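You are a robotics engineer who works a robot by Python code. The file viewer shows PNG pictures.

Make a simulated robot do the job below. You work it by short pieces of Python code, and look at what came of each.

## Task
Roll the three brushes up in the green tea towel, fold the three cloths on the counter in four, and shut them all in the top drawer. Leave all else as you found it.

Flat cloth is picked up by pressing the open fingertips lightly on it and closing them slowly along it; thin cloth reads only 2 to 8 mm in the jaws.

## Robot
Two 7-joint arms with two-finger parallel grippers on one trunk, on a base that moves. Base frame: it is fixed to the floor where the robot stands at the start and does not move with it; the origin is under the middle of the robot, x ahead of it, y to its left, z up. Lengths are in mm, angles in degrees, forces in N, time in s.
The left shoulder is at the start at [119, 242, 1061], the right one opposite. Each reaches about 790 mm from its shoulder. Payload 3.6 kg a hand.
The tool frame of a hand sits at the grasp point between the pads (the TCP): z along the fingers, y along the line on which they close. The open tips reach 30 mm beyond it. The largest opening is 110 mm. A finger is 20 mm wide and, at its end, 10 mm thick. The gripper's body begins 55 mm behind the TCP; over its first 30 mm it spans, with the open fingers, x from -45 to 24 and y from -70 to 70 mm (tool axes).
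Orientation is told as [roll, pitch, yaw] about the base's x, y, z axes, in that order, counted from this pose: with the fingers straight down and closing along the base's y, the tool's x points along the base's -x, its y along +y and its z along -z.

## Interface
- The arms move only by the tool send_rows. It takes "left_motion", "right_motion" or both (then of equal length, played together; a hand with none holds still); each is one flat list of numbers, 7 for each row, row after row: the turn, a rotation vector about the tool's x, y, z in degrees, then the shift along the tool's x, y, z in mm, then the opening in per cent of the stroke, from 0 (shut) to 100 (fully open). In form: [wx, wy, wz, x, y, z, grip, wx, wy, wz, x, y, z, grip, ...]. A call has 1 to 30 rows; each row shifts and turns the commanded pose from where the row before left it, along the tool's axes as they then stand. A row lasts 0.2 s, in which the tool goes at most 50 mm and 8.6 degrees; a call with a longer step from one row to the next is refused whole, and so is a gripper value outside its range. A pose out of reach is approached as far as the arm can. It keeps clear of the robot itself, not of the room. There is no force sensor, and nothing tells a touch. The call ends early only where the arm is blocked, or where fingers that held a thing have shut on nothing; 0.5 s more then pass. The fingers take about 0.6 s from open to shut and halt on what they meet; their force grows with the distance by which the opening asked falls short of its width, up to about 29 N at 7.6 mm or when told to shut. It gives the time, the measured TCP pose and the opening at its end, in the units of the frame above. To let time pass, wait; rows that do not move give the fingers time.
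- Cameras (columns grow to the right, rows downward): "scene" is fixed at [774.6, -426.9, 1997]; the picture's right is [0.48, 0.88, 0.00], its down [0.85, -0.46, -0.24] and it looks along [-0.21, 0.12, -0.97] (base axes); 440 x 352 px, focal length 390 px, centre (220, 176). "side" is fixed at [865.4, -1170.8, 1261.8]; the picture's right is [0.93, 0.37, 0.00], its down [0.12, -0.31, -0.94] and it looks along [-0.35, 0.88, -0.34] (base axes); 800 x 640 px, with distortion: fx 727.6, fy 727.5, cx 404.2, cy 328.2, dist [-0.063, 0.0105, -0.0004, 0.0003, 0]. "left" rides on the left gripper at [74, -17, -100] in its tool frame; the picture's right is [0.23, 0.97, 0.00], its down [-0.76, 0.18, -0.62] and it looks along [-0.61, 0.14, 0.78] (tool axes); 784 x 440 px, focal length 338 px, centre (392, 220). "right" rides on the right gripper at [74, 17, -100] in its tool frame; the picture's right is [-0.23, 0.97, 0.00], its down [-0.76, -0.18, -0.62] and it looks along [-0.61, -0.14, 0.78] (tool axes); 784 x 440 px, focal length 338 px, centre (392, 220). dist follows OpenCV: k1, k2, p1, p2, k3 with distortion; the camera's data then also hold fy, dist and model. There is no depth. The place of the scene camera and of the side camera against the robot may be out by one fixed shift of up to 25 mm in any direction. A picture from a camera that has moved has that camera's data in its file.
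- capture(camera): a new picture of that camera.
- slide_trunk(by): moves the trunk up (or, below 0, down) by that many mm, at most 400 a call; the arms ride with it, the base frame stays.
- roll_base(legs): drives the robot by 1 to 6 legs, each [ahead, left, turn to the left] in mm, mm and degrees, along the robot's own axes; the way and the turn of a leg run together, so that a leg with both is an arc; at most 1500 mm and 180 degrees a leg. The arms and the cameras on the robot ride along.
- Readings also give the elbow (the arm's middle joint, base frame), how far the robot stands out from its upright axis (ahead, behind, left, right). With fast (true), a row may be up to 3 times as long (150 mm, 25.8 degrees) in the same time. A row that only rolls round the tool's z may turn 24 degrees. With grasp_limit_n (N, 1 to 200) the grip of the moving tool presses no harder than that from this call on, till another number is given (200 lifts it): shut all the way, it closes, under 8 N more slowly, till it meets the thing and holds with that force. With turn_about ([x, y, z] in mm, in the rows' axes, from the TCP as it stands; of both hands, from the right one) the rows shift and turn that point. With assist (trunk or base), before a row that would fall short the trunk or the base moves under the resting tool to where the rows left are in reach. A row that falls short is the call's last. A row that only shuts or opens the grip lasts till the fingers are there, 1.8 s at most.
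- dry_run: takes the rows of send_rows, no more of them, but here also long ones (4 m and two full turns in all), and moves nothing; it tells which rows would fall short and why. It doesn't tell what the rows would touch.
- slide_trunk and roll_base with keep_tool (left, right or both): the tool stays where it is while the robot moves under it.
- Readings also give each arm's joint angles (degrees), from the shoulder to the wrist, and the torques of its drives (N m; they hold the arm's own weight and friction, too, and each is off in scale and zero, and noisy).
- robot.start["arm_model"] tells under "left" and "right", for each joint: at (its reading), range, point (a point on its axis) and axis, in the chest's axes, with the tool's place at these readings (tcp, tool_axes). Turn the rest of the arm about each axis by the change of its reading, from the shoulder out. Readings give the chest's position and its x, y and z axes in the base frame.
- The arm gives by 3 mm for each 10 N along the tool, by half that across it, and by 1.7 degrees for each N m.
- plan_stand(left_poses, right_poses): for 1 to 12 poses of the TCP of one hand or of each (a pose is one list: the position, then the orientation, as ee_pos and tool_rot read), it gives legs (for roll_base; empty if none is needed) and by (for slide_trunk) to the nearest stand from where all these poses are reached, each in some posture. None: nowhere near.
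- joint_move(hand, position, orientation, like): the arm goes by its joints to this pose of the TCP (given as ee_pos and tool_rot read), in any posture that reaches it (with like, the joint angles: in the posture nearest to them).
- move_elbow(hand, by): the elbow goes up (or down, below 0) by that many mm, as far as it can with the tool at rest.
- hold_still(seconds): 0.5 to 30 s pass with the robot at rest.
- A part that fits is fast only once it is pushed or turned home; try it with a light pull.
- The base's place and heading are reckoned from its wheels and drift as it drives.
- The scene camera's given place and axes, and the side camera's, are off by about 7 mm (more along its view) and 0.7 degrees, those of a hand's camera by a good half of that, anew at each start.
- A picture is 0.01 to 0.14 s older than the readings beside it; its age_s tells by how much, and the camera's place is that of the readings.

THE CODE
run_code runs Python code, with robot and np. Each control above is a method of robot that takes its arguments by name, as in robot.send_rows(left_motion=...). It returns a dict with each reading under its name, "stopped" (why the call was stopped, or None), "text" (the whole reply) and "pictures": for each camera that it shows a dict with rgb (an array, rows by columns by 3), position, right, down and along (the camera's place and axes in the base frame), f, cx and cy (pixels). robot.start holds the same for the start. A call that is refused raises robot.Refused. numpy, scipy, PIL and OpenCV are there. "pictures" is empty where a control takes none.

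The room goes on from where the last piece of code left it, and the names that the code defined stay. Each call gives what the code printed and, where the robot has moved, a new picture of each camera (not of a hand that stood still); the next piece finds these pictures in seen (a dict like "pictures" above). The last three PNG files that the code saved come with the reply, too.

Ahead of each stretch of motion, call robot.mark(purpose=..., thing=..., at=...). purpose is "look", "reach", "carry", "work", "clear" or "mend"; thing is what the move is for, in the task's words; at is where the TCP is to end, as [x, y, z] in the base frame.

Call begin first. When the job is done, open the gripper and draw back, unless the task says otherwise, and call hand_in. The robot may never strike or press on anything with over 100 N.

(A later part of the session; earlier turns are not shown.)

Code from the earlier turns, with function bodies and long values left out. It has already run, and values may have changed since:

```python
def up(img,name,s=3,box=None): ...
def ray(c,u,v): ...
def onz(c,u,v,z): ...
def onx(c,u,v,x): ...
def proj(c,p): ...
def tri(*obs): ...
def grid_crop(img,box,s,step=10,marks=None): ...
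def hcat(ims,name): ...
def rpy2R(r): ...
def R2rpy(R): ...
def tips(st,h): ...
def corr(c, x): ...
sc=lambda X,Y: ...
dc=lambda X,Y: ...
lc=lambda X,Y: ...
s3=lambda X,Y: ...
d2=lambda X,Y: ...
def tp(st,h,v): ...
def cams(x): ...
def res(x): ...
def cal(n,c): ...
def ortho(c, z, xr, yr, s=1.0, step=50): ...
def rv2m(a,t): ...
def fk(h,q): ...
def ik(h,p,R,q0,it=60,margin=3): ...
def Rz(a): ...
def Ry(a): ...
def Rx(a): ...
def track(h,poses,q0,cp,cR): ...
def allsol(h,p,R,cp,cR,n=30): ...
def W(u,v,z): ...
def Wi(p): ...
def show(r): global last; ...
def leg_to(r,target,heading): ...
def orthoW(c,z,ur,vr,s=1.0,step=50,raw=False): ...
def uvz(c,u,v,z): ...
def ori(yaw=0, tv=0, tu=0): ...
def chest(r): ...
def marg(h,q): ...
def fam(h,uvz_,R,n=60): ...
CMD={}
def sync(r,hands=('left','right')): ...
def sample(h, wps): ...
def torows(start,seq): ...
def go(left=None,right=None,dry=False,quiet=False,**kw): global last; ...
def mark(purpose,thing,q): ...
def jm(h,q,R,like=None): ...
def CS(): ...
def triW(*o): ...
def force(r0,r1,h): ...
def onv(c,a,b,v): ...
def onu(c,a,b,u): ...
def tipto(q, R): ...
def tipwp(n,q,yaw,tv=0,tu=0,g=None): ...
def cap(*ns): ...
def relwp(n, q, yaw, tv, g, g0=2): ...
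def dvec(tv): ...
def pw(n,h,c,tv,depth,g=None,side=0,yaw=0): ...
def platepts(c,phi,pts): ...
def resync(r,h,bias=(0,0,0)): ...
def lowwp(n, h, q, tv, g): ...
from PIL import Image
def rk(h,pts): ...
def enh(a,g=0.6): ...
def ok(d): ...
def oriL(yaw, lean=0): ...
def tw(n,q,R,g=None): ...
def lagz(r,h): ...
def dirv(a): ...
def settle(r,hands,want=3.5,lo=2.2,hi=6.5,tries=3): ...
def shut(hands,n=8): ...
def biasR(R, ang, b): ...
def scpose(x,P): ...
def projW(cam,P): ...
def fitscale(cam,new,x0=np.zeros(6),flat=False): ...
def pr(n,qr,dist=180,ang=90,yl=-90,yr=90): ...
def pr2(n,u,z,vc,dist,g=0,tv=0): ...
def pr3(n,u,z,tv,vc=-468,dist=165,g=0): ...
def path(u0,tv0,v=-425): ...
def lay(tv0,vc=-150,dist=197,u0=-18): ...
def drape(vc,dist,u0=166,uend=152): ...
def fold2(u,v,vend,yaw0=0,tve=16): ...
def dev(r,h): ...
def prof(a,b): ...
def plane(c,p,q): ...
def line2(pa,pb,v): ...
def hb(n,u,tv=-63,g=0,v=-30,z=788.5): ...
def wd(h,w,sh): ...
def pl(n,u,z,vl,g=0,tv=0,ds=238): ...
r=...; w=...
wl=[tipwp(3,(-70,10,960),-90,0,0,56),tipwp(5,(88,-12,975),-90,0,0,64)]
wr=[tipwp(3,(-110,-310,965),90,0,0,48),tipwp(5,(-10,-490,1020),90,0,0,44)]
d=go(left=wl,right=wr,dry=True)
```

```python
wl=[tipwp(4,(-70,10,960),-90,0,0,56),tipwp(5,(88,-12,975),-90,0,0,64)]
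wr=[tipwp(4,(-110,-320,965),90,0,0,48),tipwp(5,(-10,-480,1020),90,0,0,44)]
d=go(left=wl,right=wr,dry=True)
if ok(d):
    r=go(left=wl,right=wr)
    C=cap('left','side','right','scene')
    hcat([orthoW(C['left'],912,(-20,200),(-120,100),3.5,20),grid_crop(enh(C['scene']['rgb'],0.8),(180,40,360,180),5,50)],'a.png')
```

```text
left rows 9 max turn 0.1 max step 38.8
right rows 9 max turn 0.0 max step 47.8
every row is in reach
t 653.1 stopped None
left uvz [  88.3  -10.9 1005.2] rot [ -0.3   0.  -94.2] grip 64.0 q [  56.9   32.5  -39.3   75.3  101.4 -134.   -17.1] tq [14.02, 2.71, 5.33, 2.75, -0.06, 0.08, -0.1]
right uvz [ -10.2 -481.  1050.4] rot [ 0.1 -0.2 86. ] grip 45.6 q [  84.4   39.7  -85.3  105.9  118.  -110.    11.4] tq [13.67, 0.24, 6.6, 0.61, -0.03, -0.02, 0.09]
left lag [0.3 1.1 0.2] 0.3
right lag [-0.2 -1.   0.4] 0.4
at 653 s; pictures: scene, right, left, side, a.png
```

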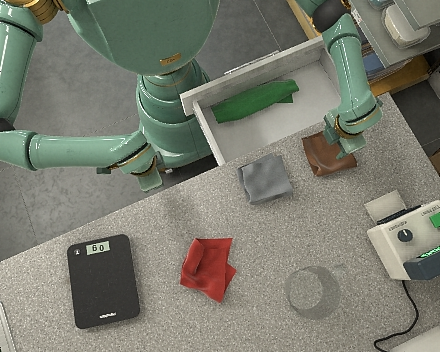

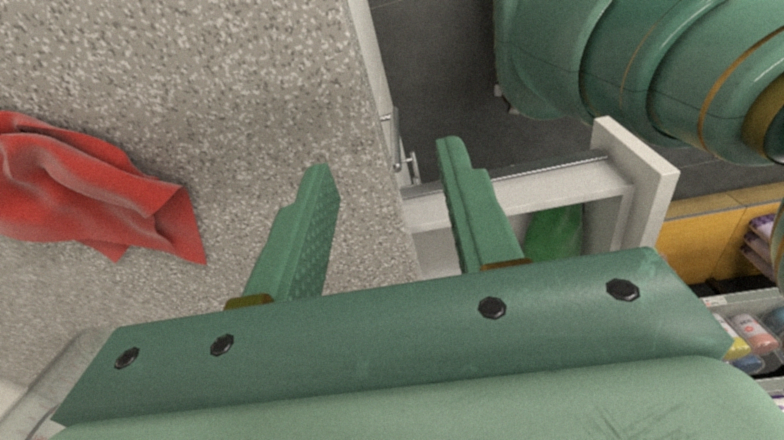

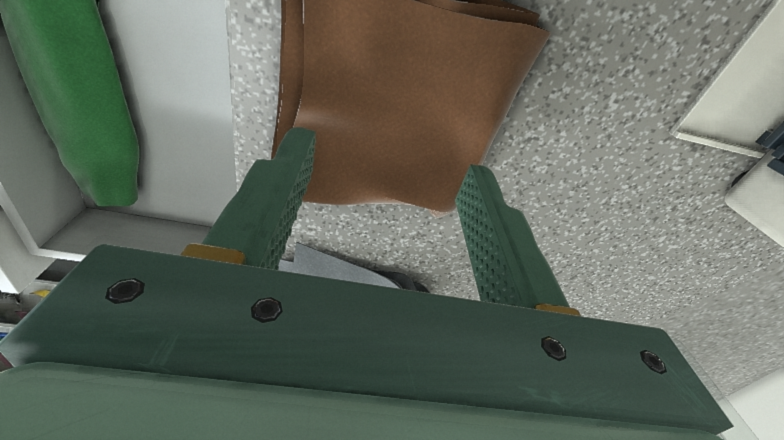

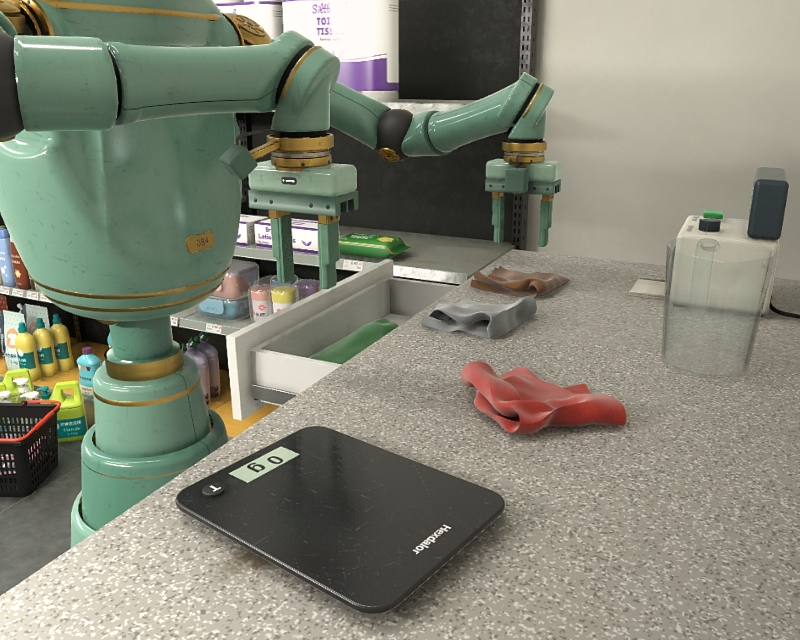

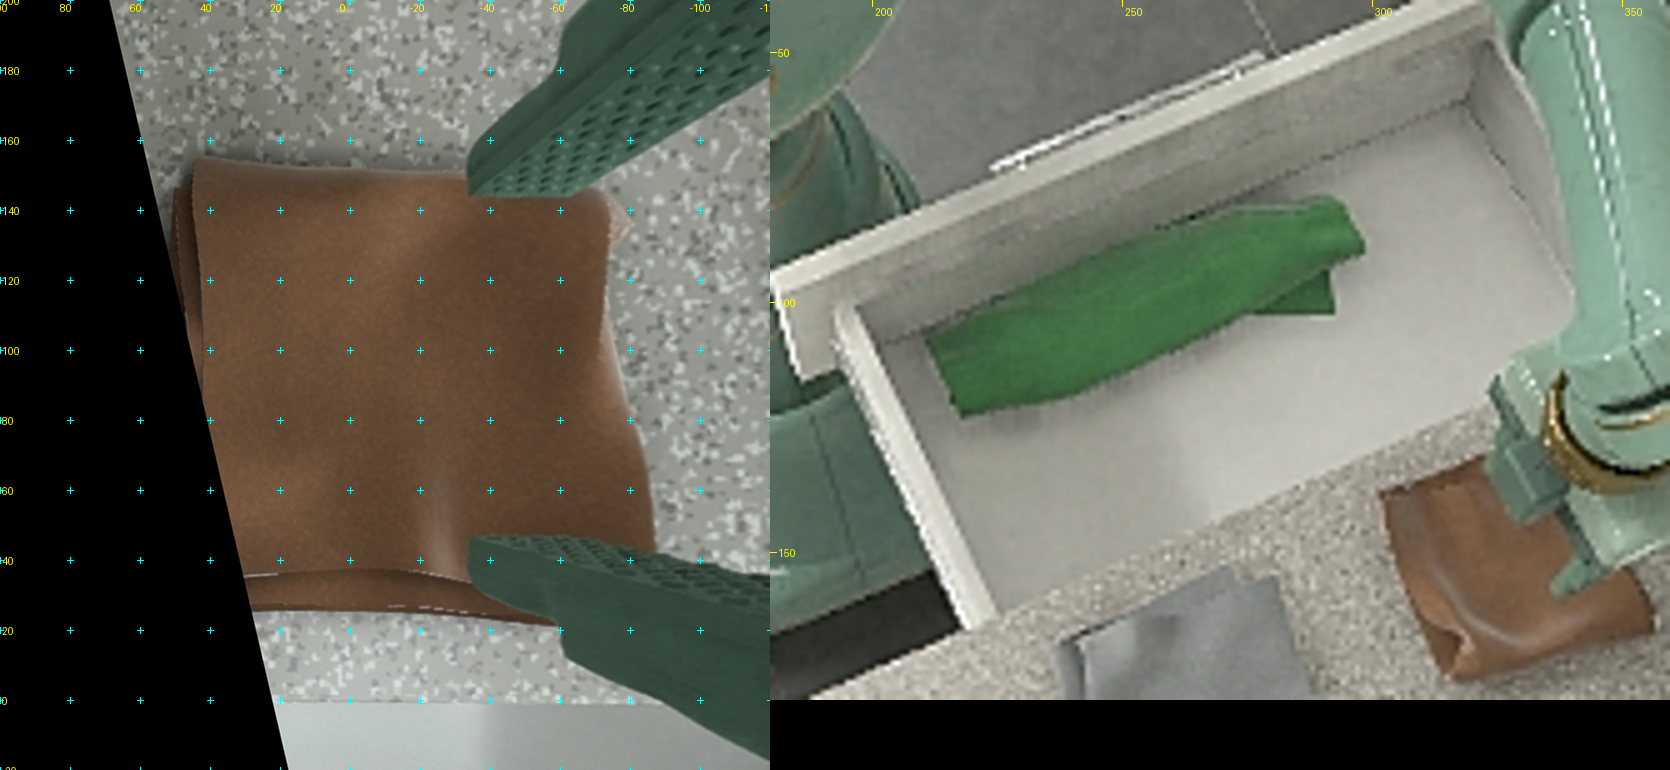

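```python
RL=biasR(ori(-90),0,0.4)
r=go(left=[tw(2,(89,-13,935),RL,62),tw(2,(89,-13,903.5),RL,62)])
print(dev(r,'left').round(2).tolist())
C=cap('left','side')
hcat([Image.fromarray(enh(C['left']['rgb'],0.7)),grid_crop(enh(C['side']['rgb'],0.7),(440,220,600,320),5,50)],'a.png')
```

```text
t 654.4 stopped None
left uvz [ 89.6 -11.3 937.5] rot [ -0.6   0.  -94.2] grip 61.0 q [  51.7   28.9  -38.3   68.1   87.8 -121.2  -29.5] tq [9.59, 1.46, 2.15, 1.9, 0.25, 0.31, -0.09]
right uvz [ -11.  -481.5 1050.1] rot [ 0.1 -0.2 85.9] grip 45.6 q [  84.3   39.6  -85.3  105.9  117.9 -110.    11.4] tq [13.28, 0.87, 6.66, 0.89, 0.03, 0.05, -0.01]
left lag [0.4 1.7 4. ] 0.2
[-0.0, 0.2, 0.08]
at 654 s; pictures: scene, left, side, a.png
```

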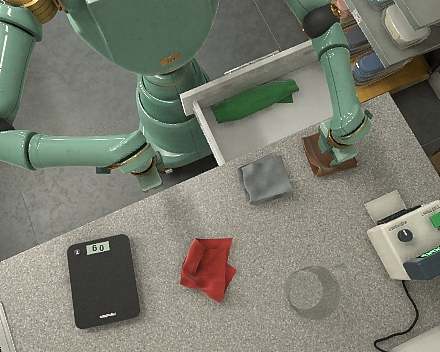

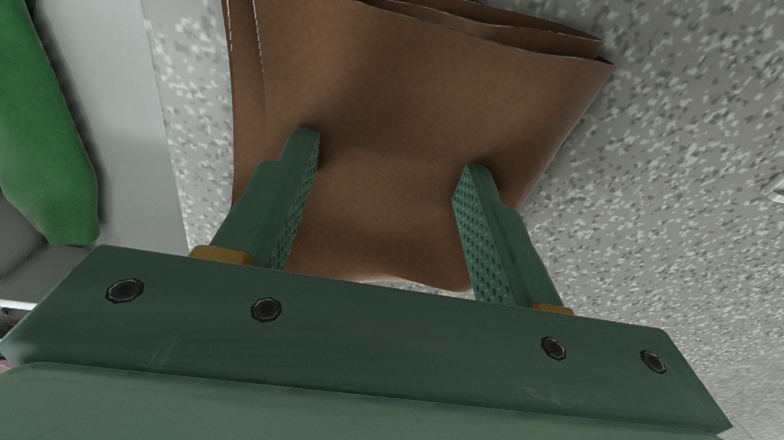

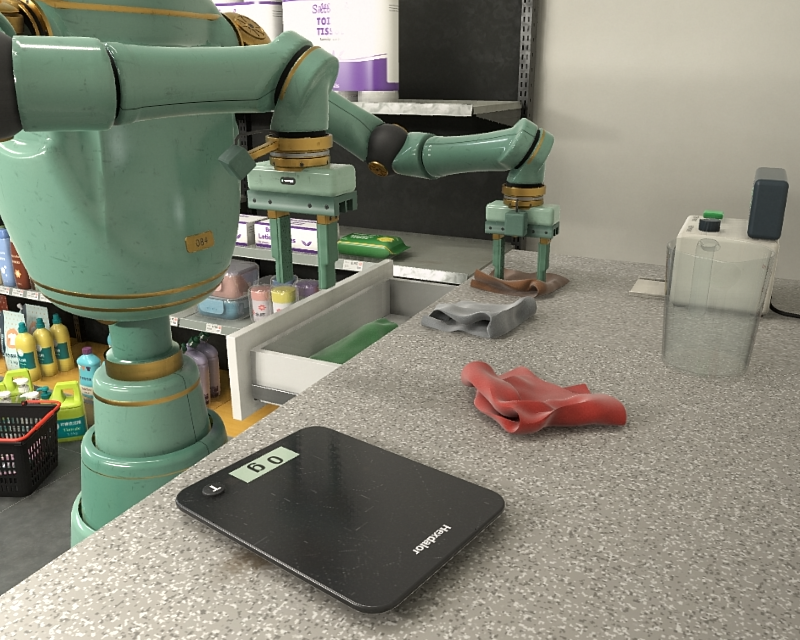

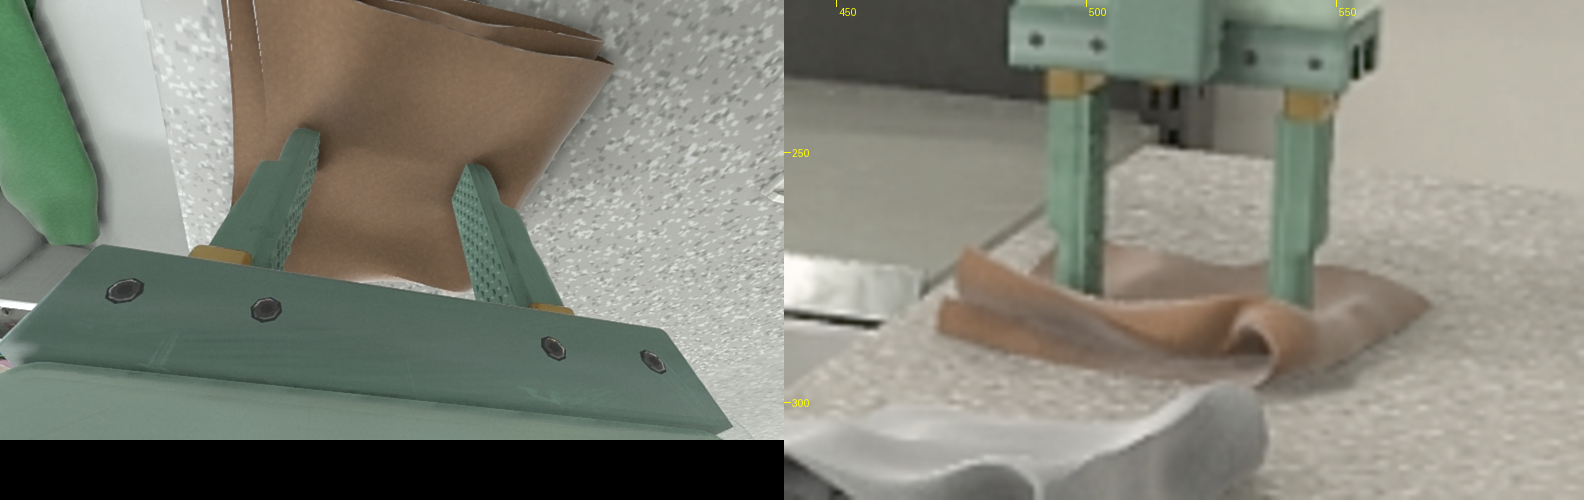

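```python
RL=biasR(ori(-90),0,0.5)
r=go(left=[tw(1,(89,-13,902.5),RL,59),(9,None,None,0),(2,None,None,0)])
C=cap('left','side')
hcat([Image.fromarray(enh(C['left']['rgb'],0.7)),grid_crop(enh(C['side']['rgb'],0.7),(440,220,600,320),5,50)],'a.png')
```

```text
t 657.0 stopped None
left uvz [ 90.1 -11.8 937.4] rot [ -0.2   0.  -94.1] grip 11.9 q [  51.6   29.   -38.2   68.3   87.4 -120.7  -29.6] tq [7.94, 2.4, 1.88, 1.38, 0.26, 0.05, -0.08]
right uvz [ -11.2 -481.5 1050.3] rot [ 0.1 -0.2 86. ] grip 45.6 q [  84.4   39.6  -85.3  105.9  118.  -110.    11.5] tq [13.93, 1.15, 7.06, 0.96, 0.01, 0.03, -0.01]
left lag [0.9 1.2 4.9] 0.3
at 657 s; pictures: scene, left, side, a.png
```

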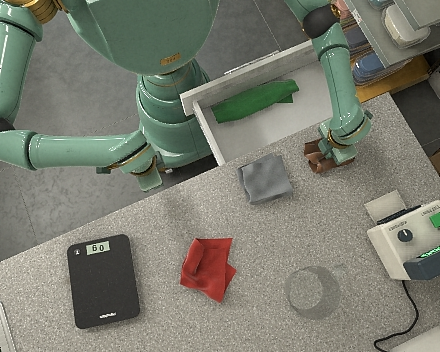

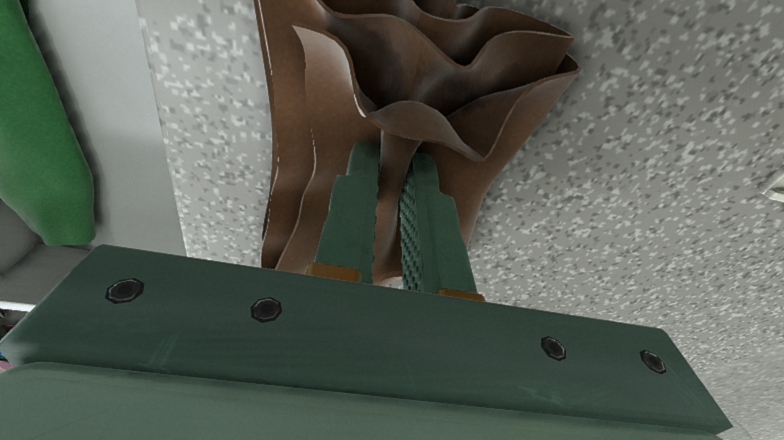

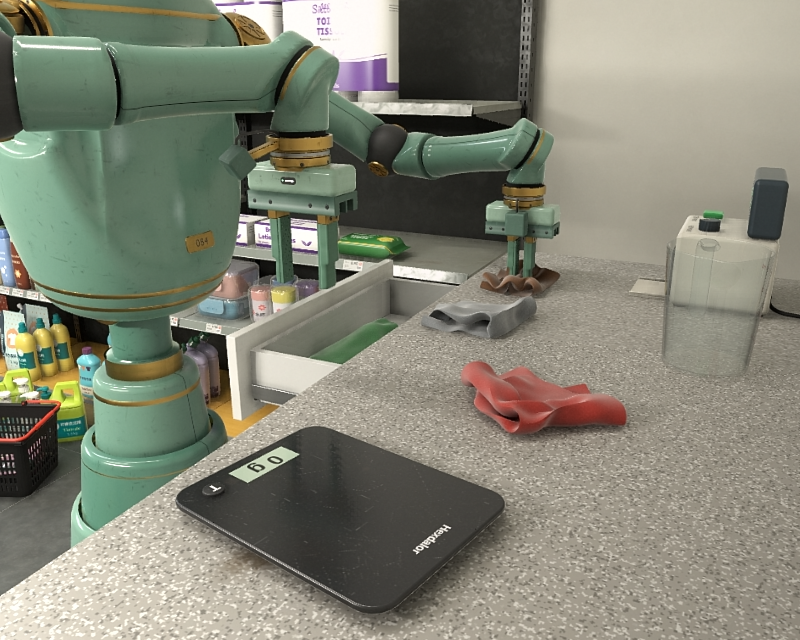

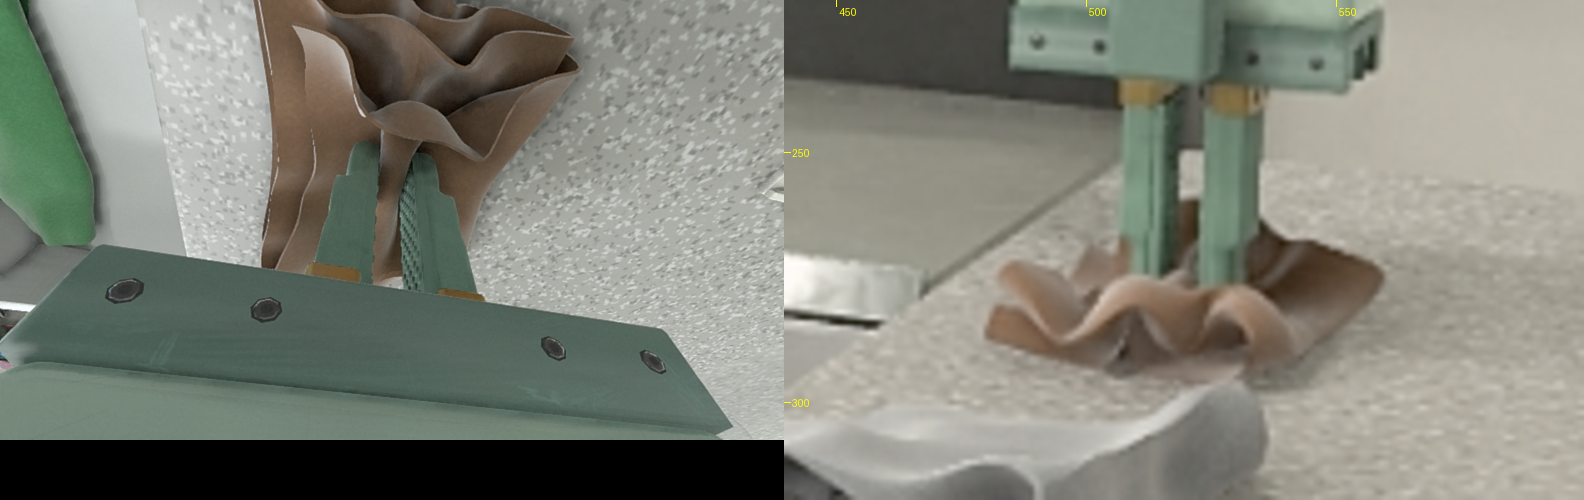

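```python
mark('carry','brown cloth',(-82,103,790))
r=go(left=[tipwp(2,(89,-13,912),-90,0,0,0),tipwp(2,(89,-13,934),-90,0,0,0)])
C=cap('left','side')
hcat([Image.fromarray(enh(C['left']['rgb'],0.7)),grid_crop(enh(C['side']['rgb'],0.7),(440,220,600,320),5,50)],'a.png')
```

```text
t 658.3 stopped None
left uvz [ 88.6 -11.2 963.2] rot [ -0.3   0.  -94.2] grip 11.1 q [  53.2   30.6  -38.5   71.8   92.7 -126.1  -24.6] tq [15.11, 2.88, 5.04, 3.81, 0.07, -0.05, -0.11]
right uvz [ -10.3 -480.9 1050.2] rot [ 0.1 -0.2 85.9] grip 45.6 q [  84.4   39.6  -85.3  106.   118.  -110.1   11.5] tq [13.83, 0.75, 7.13, 1.05, 0.05, 0.02, 0.0]
left lag [-0.4  1.8 -0.8] 0.3
at 658 s; pictures: scene, left, side, a.png
```

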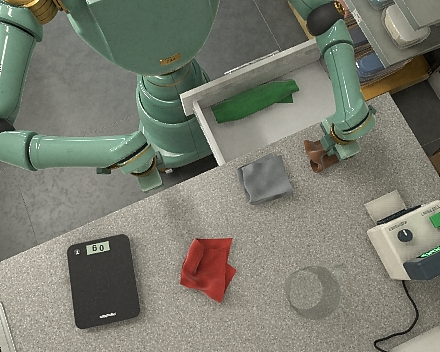

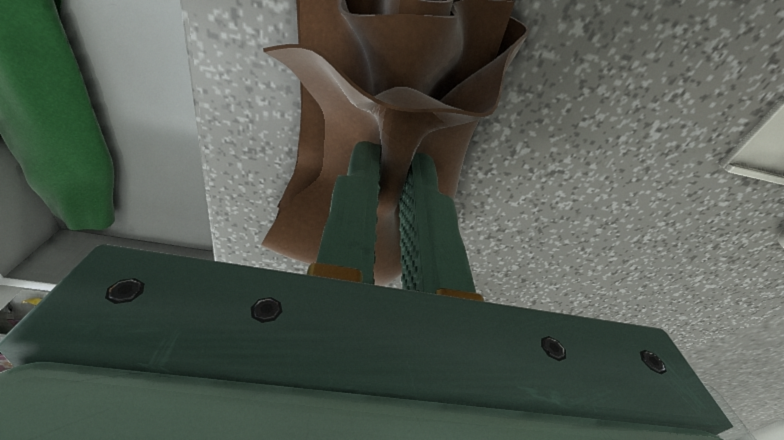

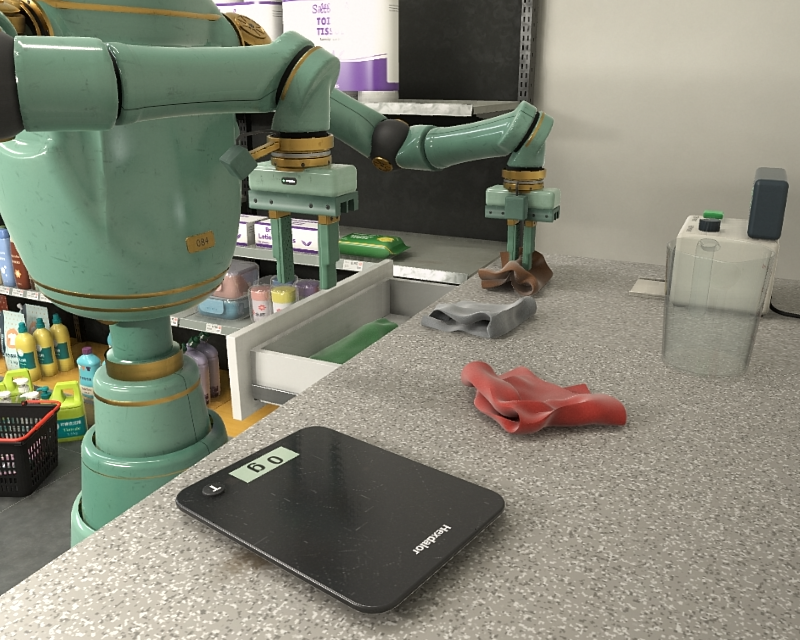

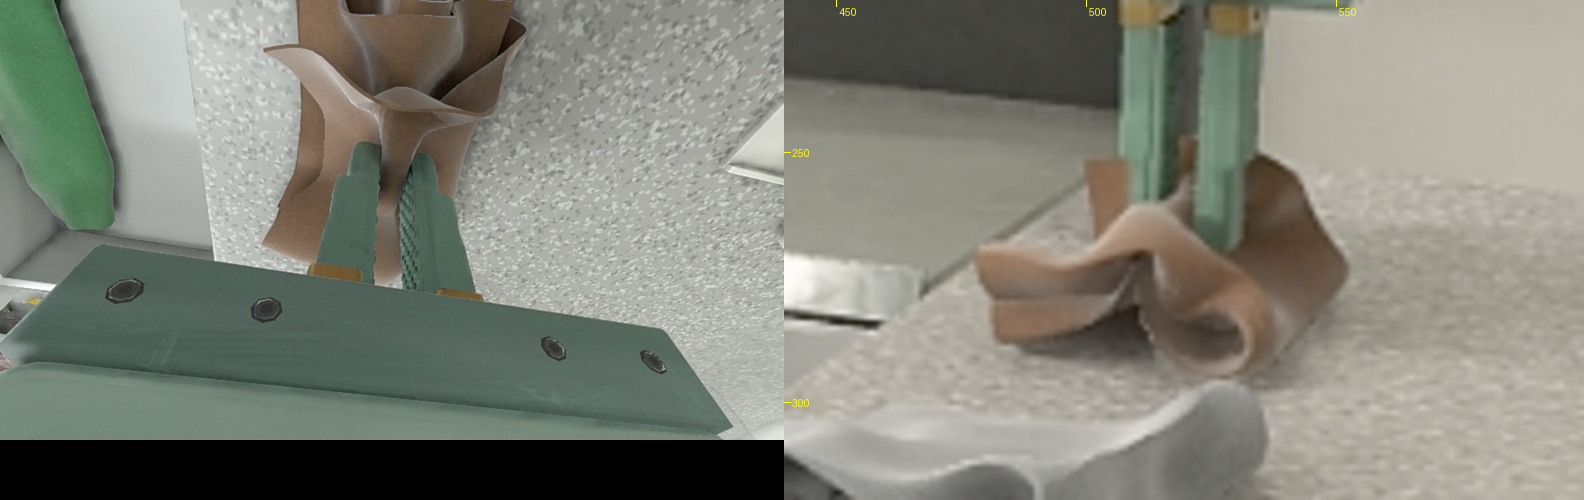

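```python
r=go(left=[tipwp(3,(75,5,978),-90,0,0,0)])
C=cap('left','side')
hcat([Image.fromarray(enh(C['left']['rgb'],0.7)),grid_crop(enh(C['side']['rgb'],0.7),(440,200,600,320),5,50)],'a.png')
```

```text
t 659.3 stopped None
left uvz [  75.1    6.8 1007.6] rot [ -0.2  -0.1 -94.2] grip 11.1 q [  55.    35.9  -37.7   79.2  104.  -135.5  -16.2] tq [14.46, 4.18, 5.36, 2.87, 0.08, -0.14, -0.09]
right uvz [ -10.4 -480.9 1050.2] rot [ 0.1 -0.2 85.9] grip 45.6 q [  84.6   39.7  -85.3  106.   118.2 -110.1   11.6] tq [14.28, 1.28, 7.0, 1.07, 0.01, 0.01, 0.03]
left lag [ 0.1  1.8 -0.4] 0.2
at 660 s; pictures: scene, left, side, a.png
```

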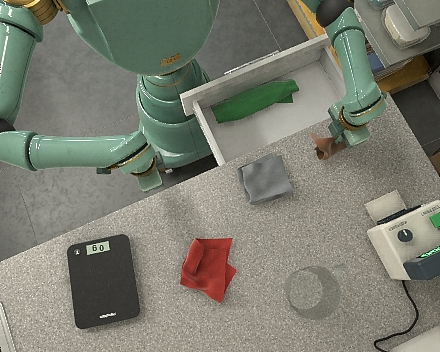

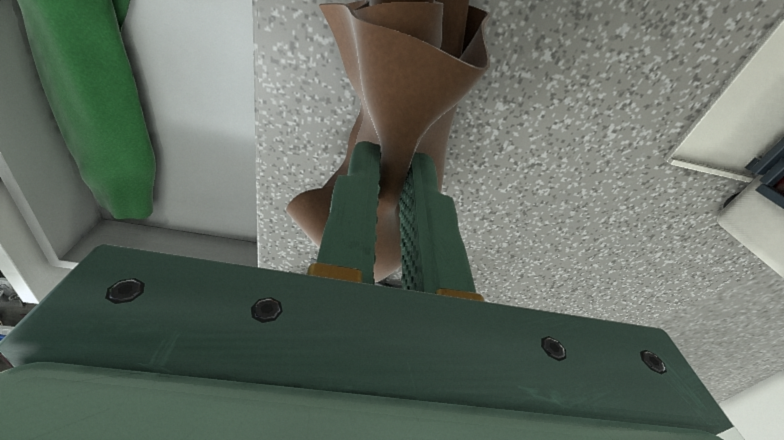

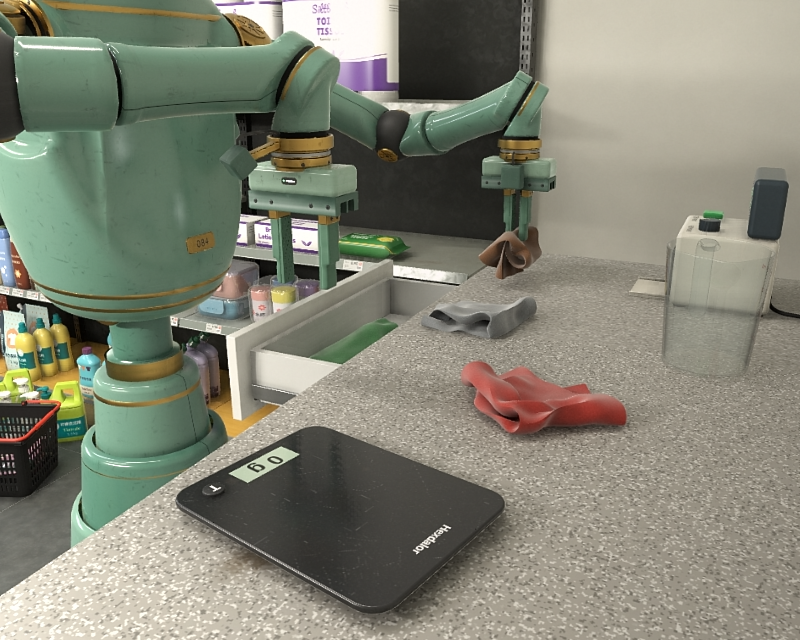

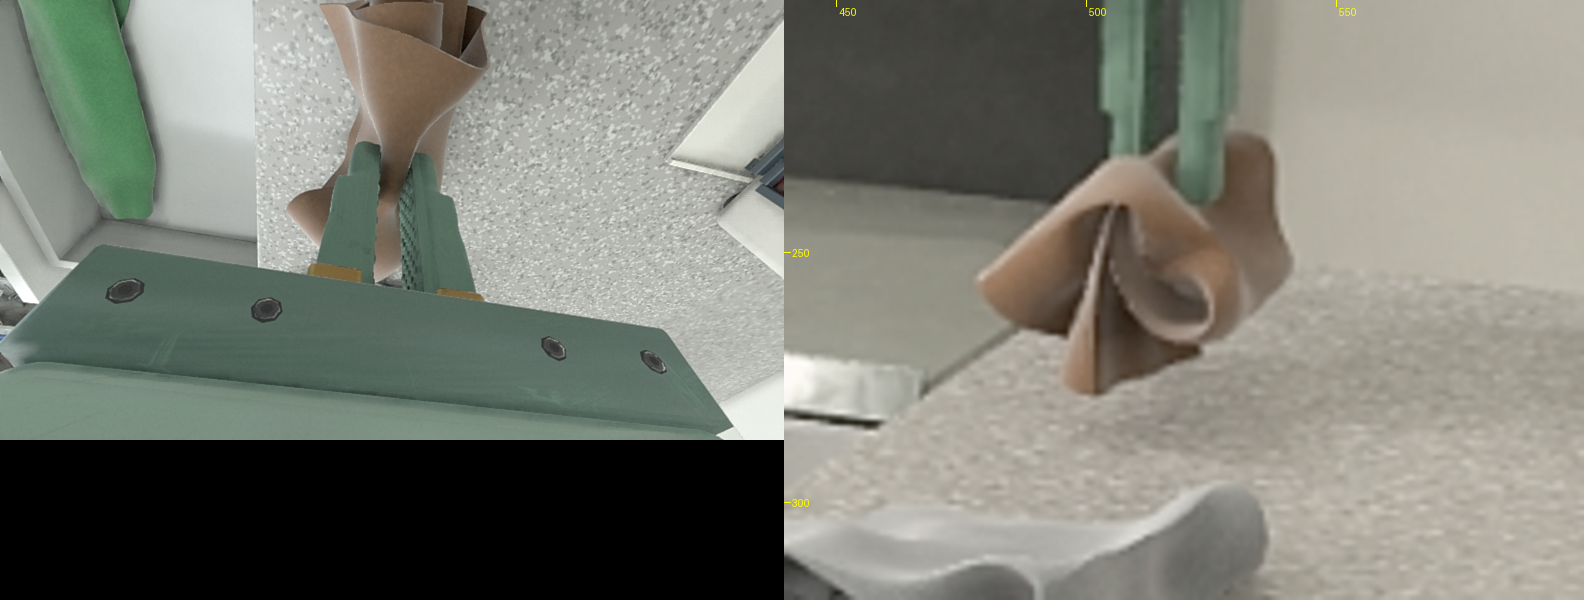

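```python
wl=[tipwp(4,(-40,70,975),-90,0,0,0),tipwp(3,(-105,104,900),-90,0,0,0),tipwp(3,(-122,104,816),-90,0,0,0),tipwp(3,(-90,104,792),-90,0,0,0)]
d=go(left=wl,dry=True)
if ok(d):
    r=go(left=wl)
    C=cap('left','side','scene')
    hcat([Image.fromarray(enh(C['left']['rgb'],0.7)),grid_crop(enh(C['scene']['rgb'],0.8),(260,40,380,150),6,50)],'a.png')
```

```text
left rows 13 max turn 0.0 max step 40.5
every row is in reach
t 663.0 stopped None
left uvz [-90.5 103.9 821.1] rot [  0.   -0.1 -94.1] grip 11.1 q [  8.7  49.5 -20.3  92.8  77.9 -97.  -45.1] tq [6.36, 10.33, 5.41, 3.71, -0.08, 0.1, -0.12]
right uvz [ -10.4 -480.8 1050.2] rot [ 0.1 -0.2 86. ] grip 45.6 q [  84.4   39.6  -85.3  105.9  118.  -110.    11.5] tq [13.53, 0.84, 7.08, 1.02, 0.02, 0.03, 0.0]
left lag [-0.5 -0.1 -0.9] 0.2
at 663 s; pictures: scene, left, side, a.png
```

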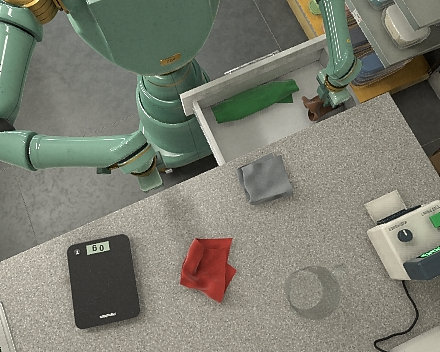

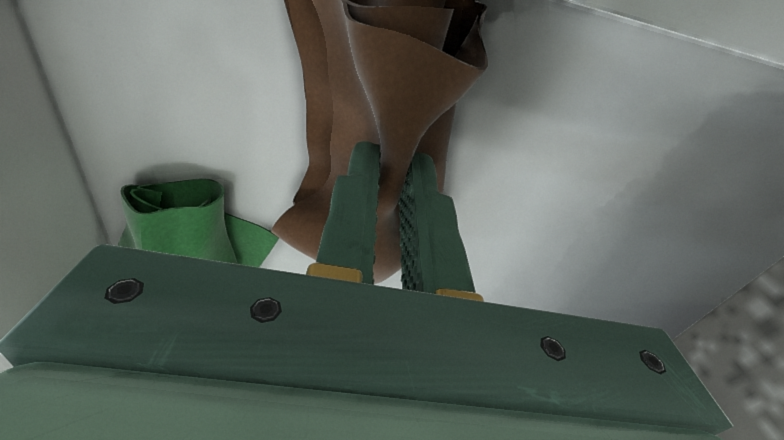

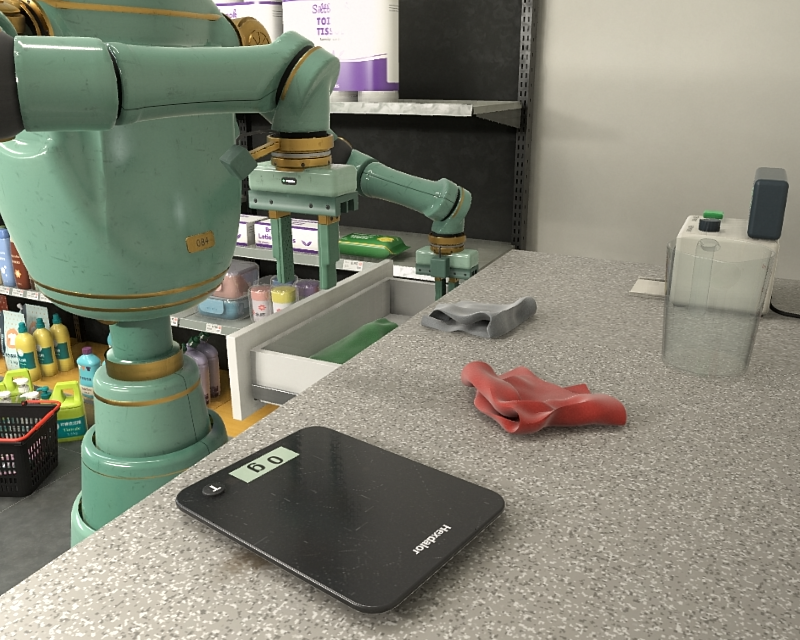

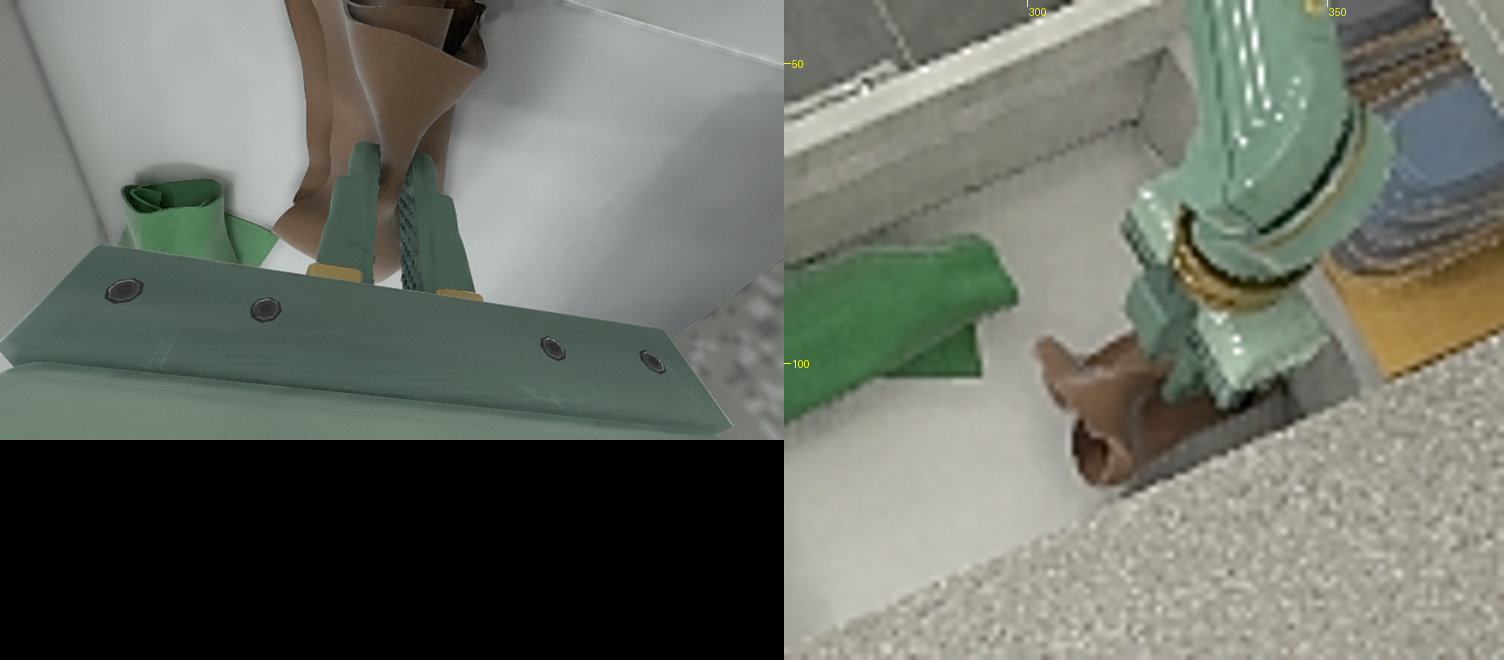

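```python
r=go(left=[tipwp(2,(-93,104,777),-90,0,0,0),tipwp(2,(-101,104,764),-90,0,0,0)])
for _ in range(4):
    l=lagz(r,'left')
    if l>1.5:break
    r=go(left=[(1,Wi(CMD['left'][0])+[0,0,-3],None,None)],quiet=True)
print(Wi(CMD['left'][0]),dev(r,'left').round(2).tolist())
C=cap('left','side','scene')
hcat([Image.fromarray(enh(C['left']['rgb'],0.7)),grid_crop(enh(C['scene']['rgb'],0.8),(260,40,380,150),6,50)],'a.png')
```

```text
t 664.4 stopped None
left uvz [-102.1  104.5  792.7] rot [  0.   -0.1 -94.1] grip 11.1 q [  6.6  47.8 -20.8  89.9  73.9 -91.8 -48.6] tq [6.62, 9.43, 5.1, 3.02, -0.07, 0.09, -0.21]
right uvz [ -10.4 -480.9 1050.1] rot [ 0.1 -0.2 85.9] grip 45.6 q [  84.4   39.6  -85.3  105.9  118.  -110.    11.5] tq [13.71, 0.73, 6.94, 1.05, 0.06, 0.04, 0.03]
left lag [-1.1  0.5 -1.3] 0.2
left lag [-0.6  0.4 -0.2] 0.2
left lag [-0.5  0.3  1. ] 0.2
left lag [-0.6  0.6  3.2] 0.3
[-101.  104.  785.] [-0.1, -0.1, 0.28]
at 666 s; pictures: scene, left, side, a.png
```

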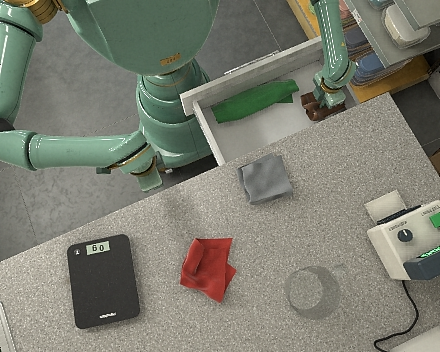

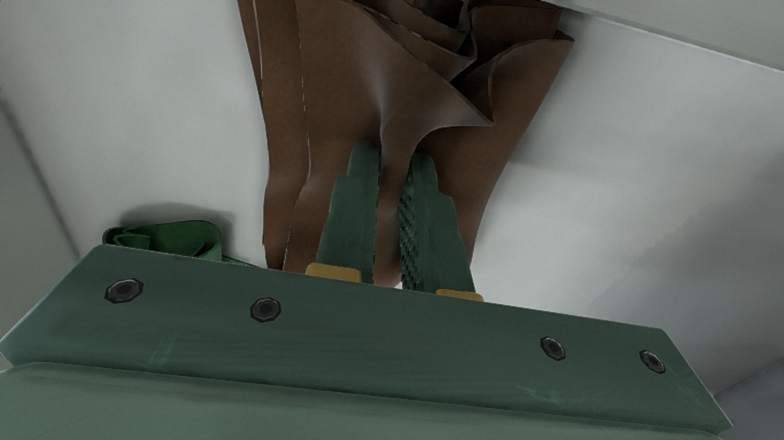

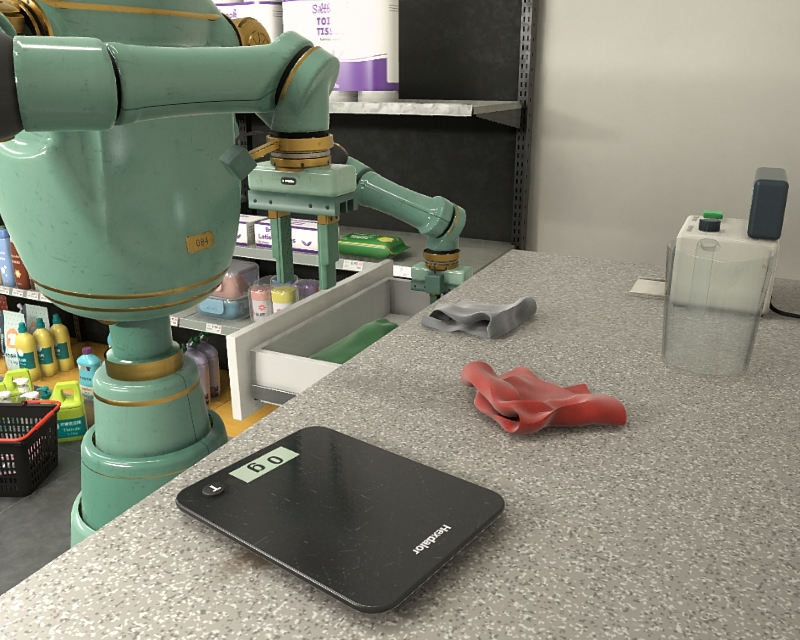

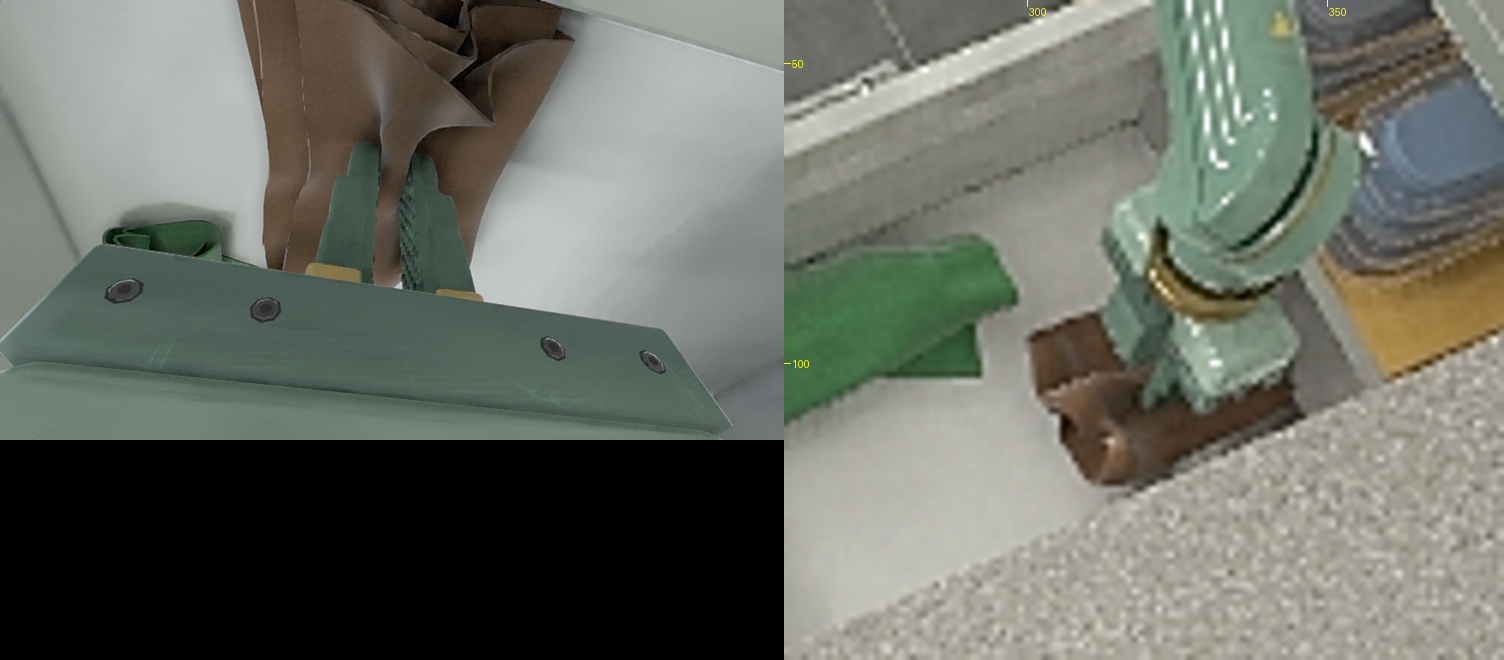

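```python
mark('clear','brown cloth',(-95,90,900))
r=go(left=[(7,None,None,60),(1,None,None,60)])
Ca=cap('left')
r=go(left=[tipwp(2,(-101,104,790),-90,0,0,60),tipwp(3,(-98,90,880),-90,0,0,62)])
C=cap('left','side','scene')
hcat([orthoW(C['left'],763,(-220,0),(-10,200),3.5,20),grid_crop(enh(C['scene']['rgb'],0.8),(260,40,380,150),6,50)],'a.png')
Image.fromarray(enh(Ca['left']['rgb'],0.7)).save('b.png')
```

```text
t 668.3 stopped None
left uvz [-100.1  104.3  788.4] rot [  0.1   0.  -94. ] grip 58.9 q [  7.1  47.1 -21.2  88.6  73.2 -91.1 -49.4] tq [3.24, 8.32, 2.59, 1.62, 0.14, -0.2, -0.08]
right uvz [ -10.7 -481.4 1050.1] rot [ 0.1 -0.2 85.9] grip 45.6 q [  84.4   39.6  -85.3  105.9  118.  -110.    11.5] tq [13.74, 0.81, 7.0, 0.97, 0.05, 0.01, 0.02]
left lag [0.9 0.3 3.4] 0.3
t 670.1 stopped None
left uvz [-98.6  90.8 910. ] rot [ -0.1   0.  -93.9] grip 63.2 q [   8.9   59.2  -17.8  108.6   92.1 -108.7  -29.9] tq [6.87, 9.79, 6.15, 2.33, 0.07, -0.01, -0.21]
right uvz [ -10.6 -480.7 1050.1] rot [ 0.1 -0.2 86. ] grip 45.6 q [  84.4   39.6  -85.3  105.9  118.  -110.    11.5] tq [13.94, 1.1, 6.95, 1.18, 0.04, 0.05, -0.02]
left lag [-0.6  0.8  0. ] 0.4
at 670 s; pictures: scene, left, side, a.png, b.png
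```

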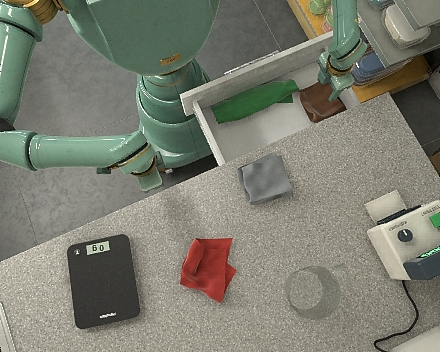

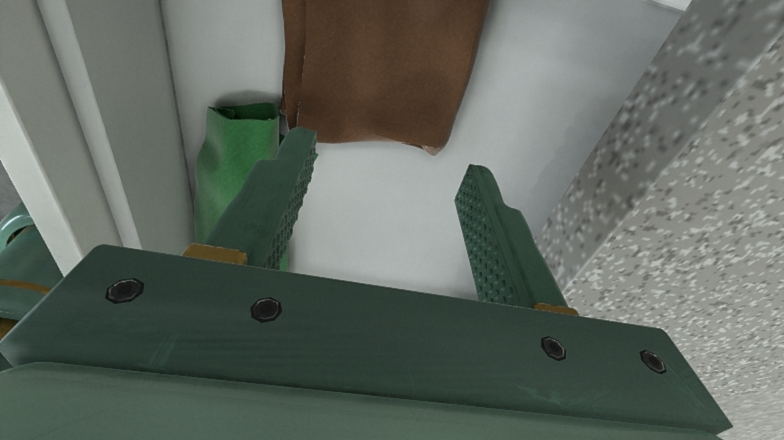

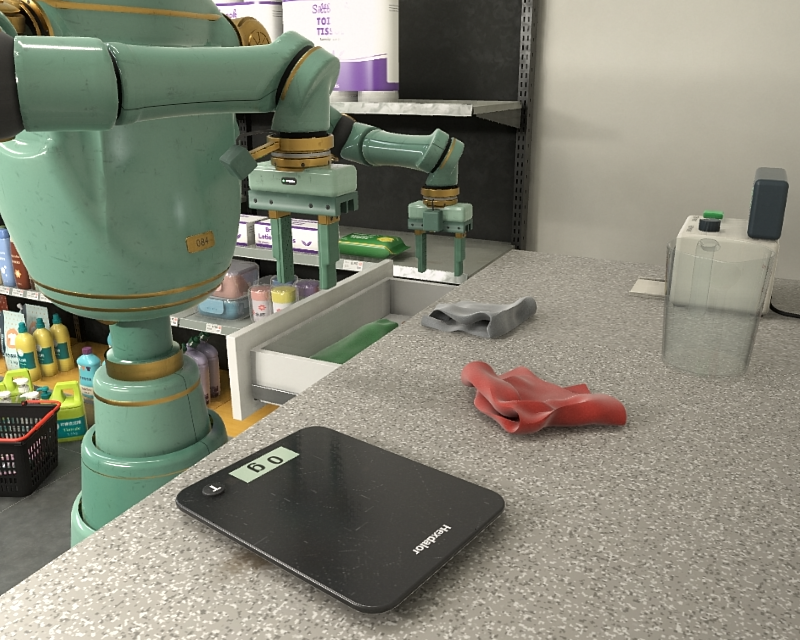

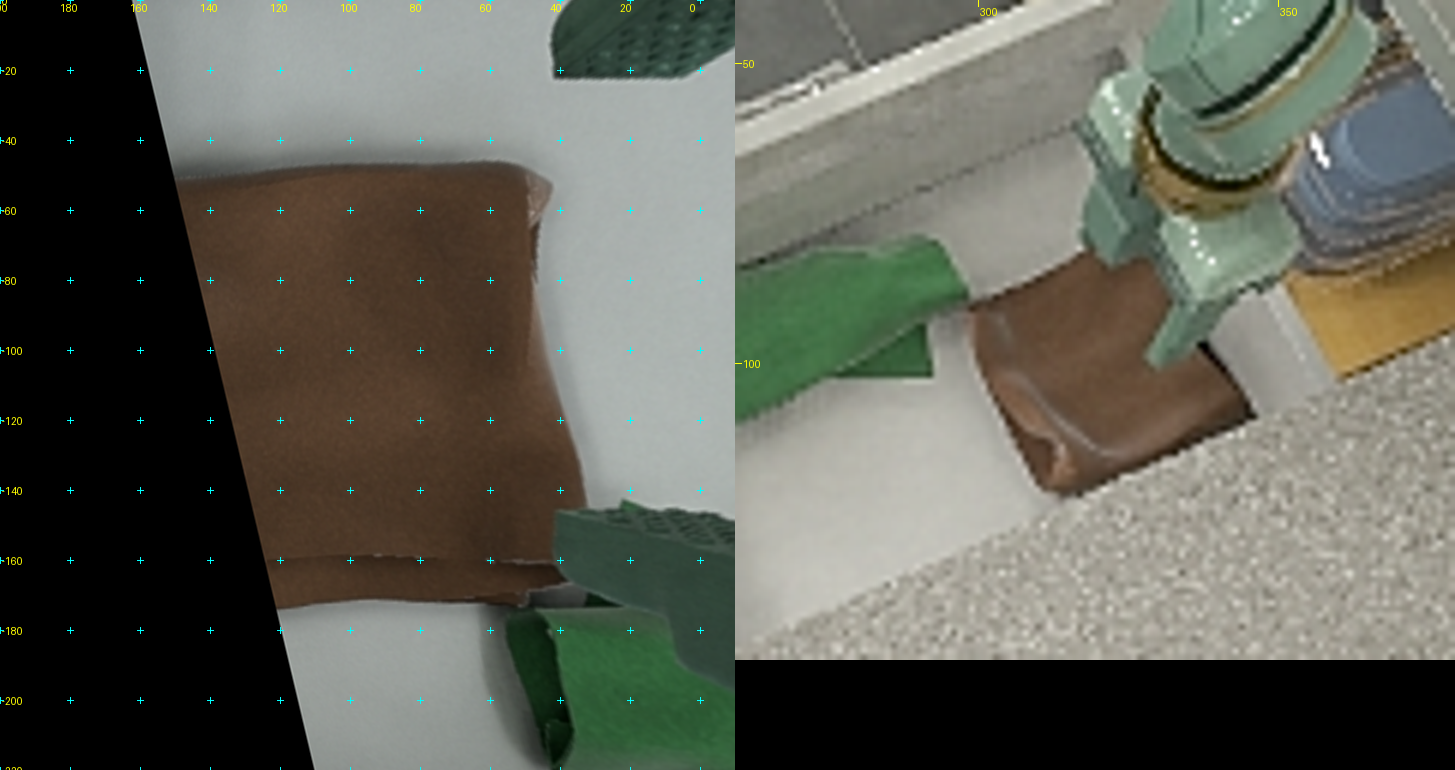

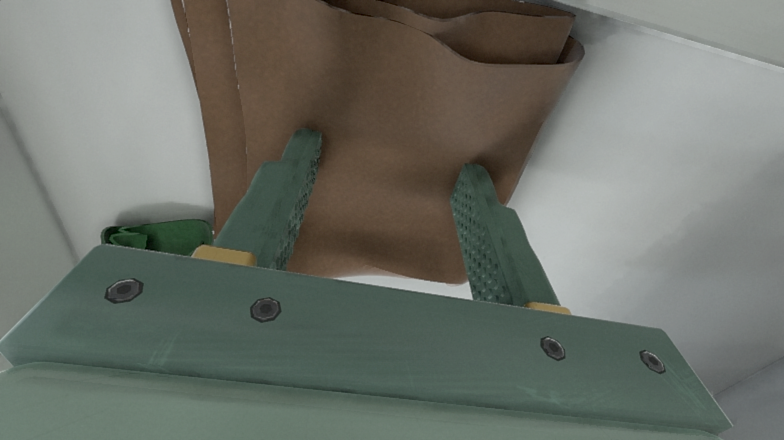

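```python
mark('reach','grey cloth',(87,-208,935))
wl=[tipwp(4,(-65,20,965),-90,0,0,62),tipwp(7,(86,-205,978),-90,0,0,62)]
d=go(left=wl,dry=True)
if ok(d):
    r=go(left=wl)
    C=cap('left','side','right','scene')
    hcat([orthoW(C['left'],914,(-20,200),(-320,-100),3.5,20),orthoW(C['scene'],762,(-260,20),(-300,200),2,50)],'a.png')
```

```text
left rows 11 max turn 0.0 max step 48.0
every row is in reach
t 672.9 stopped None
left uvz [  86.6 -203.7 1008.5] rot [ -0.3  -0.1 -94.1] grip 63.2 q [  62.7   11.9  -50.    71.5   99.5 -135.1    2.7] tq [15.39, -0.49, 5.11, 3.73, -0.1, 0.05, -0.18]
right uvz [ -10.5 -480.8 1050. ] rot [ 0.1 -0.2 86. ] grip 45.6 q [  84.5   39.6  -85.3  106.   118.1 -110.1   11.5] tq [13.27, 1.27, 6.88, 0.86, 0.03, 0.02, 0.03]
left lag [0.6 1.3 0.5] 0.4
at 673 s; pictures: scene, left, side, a.png
```

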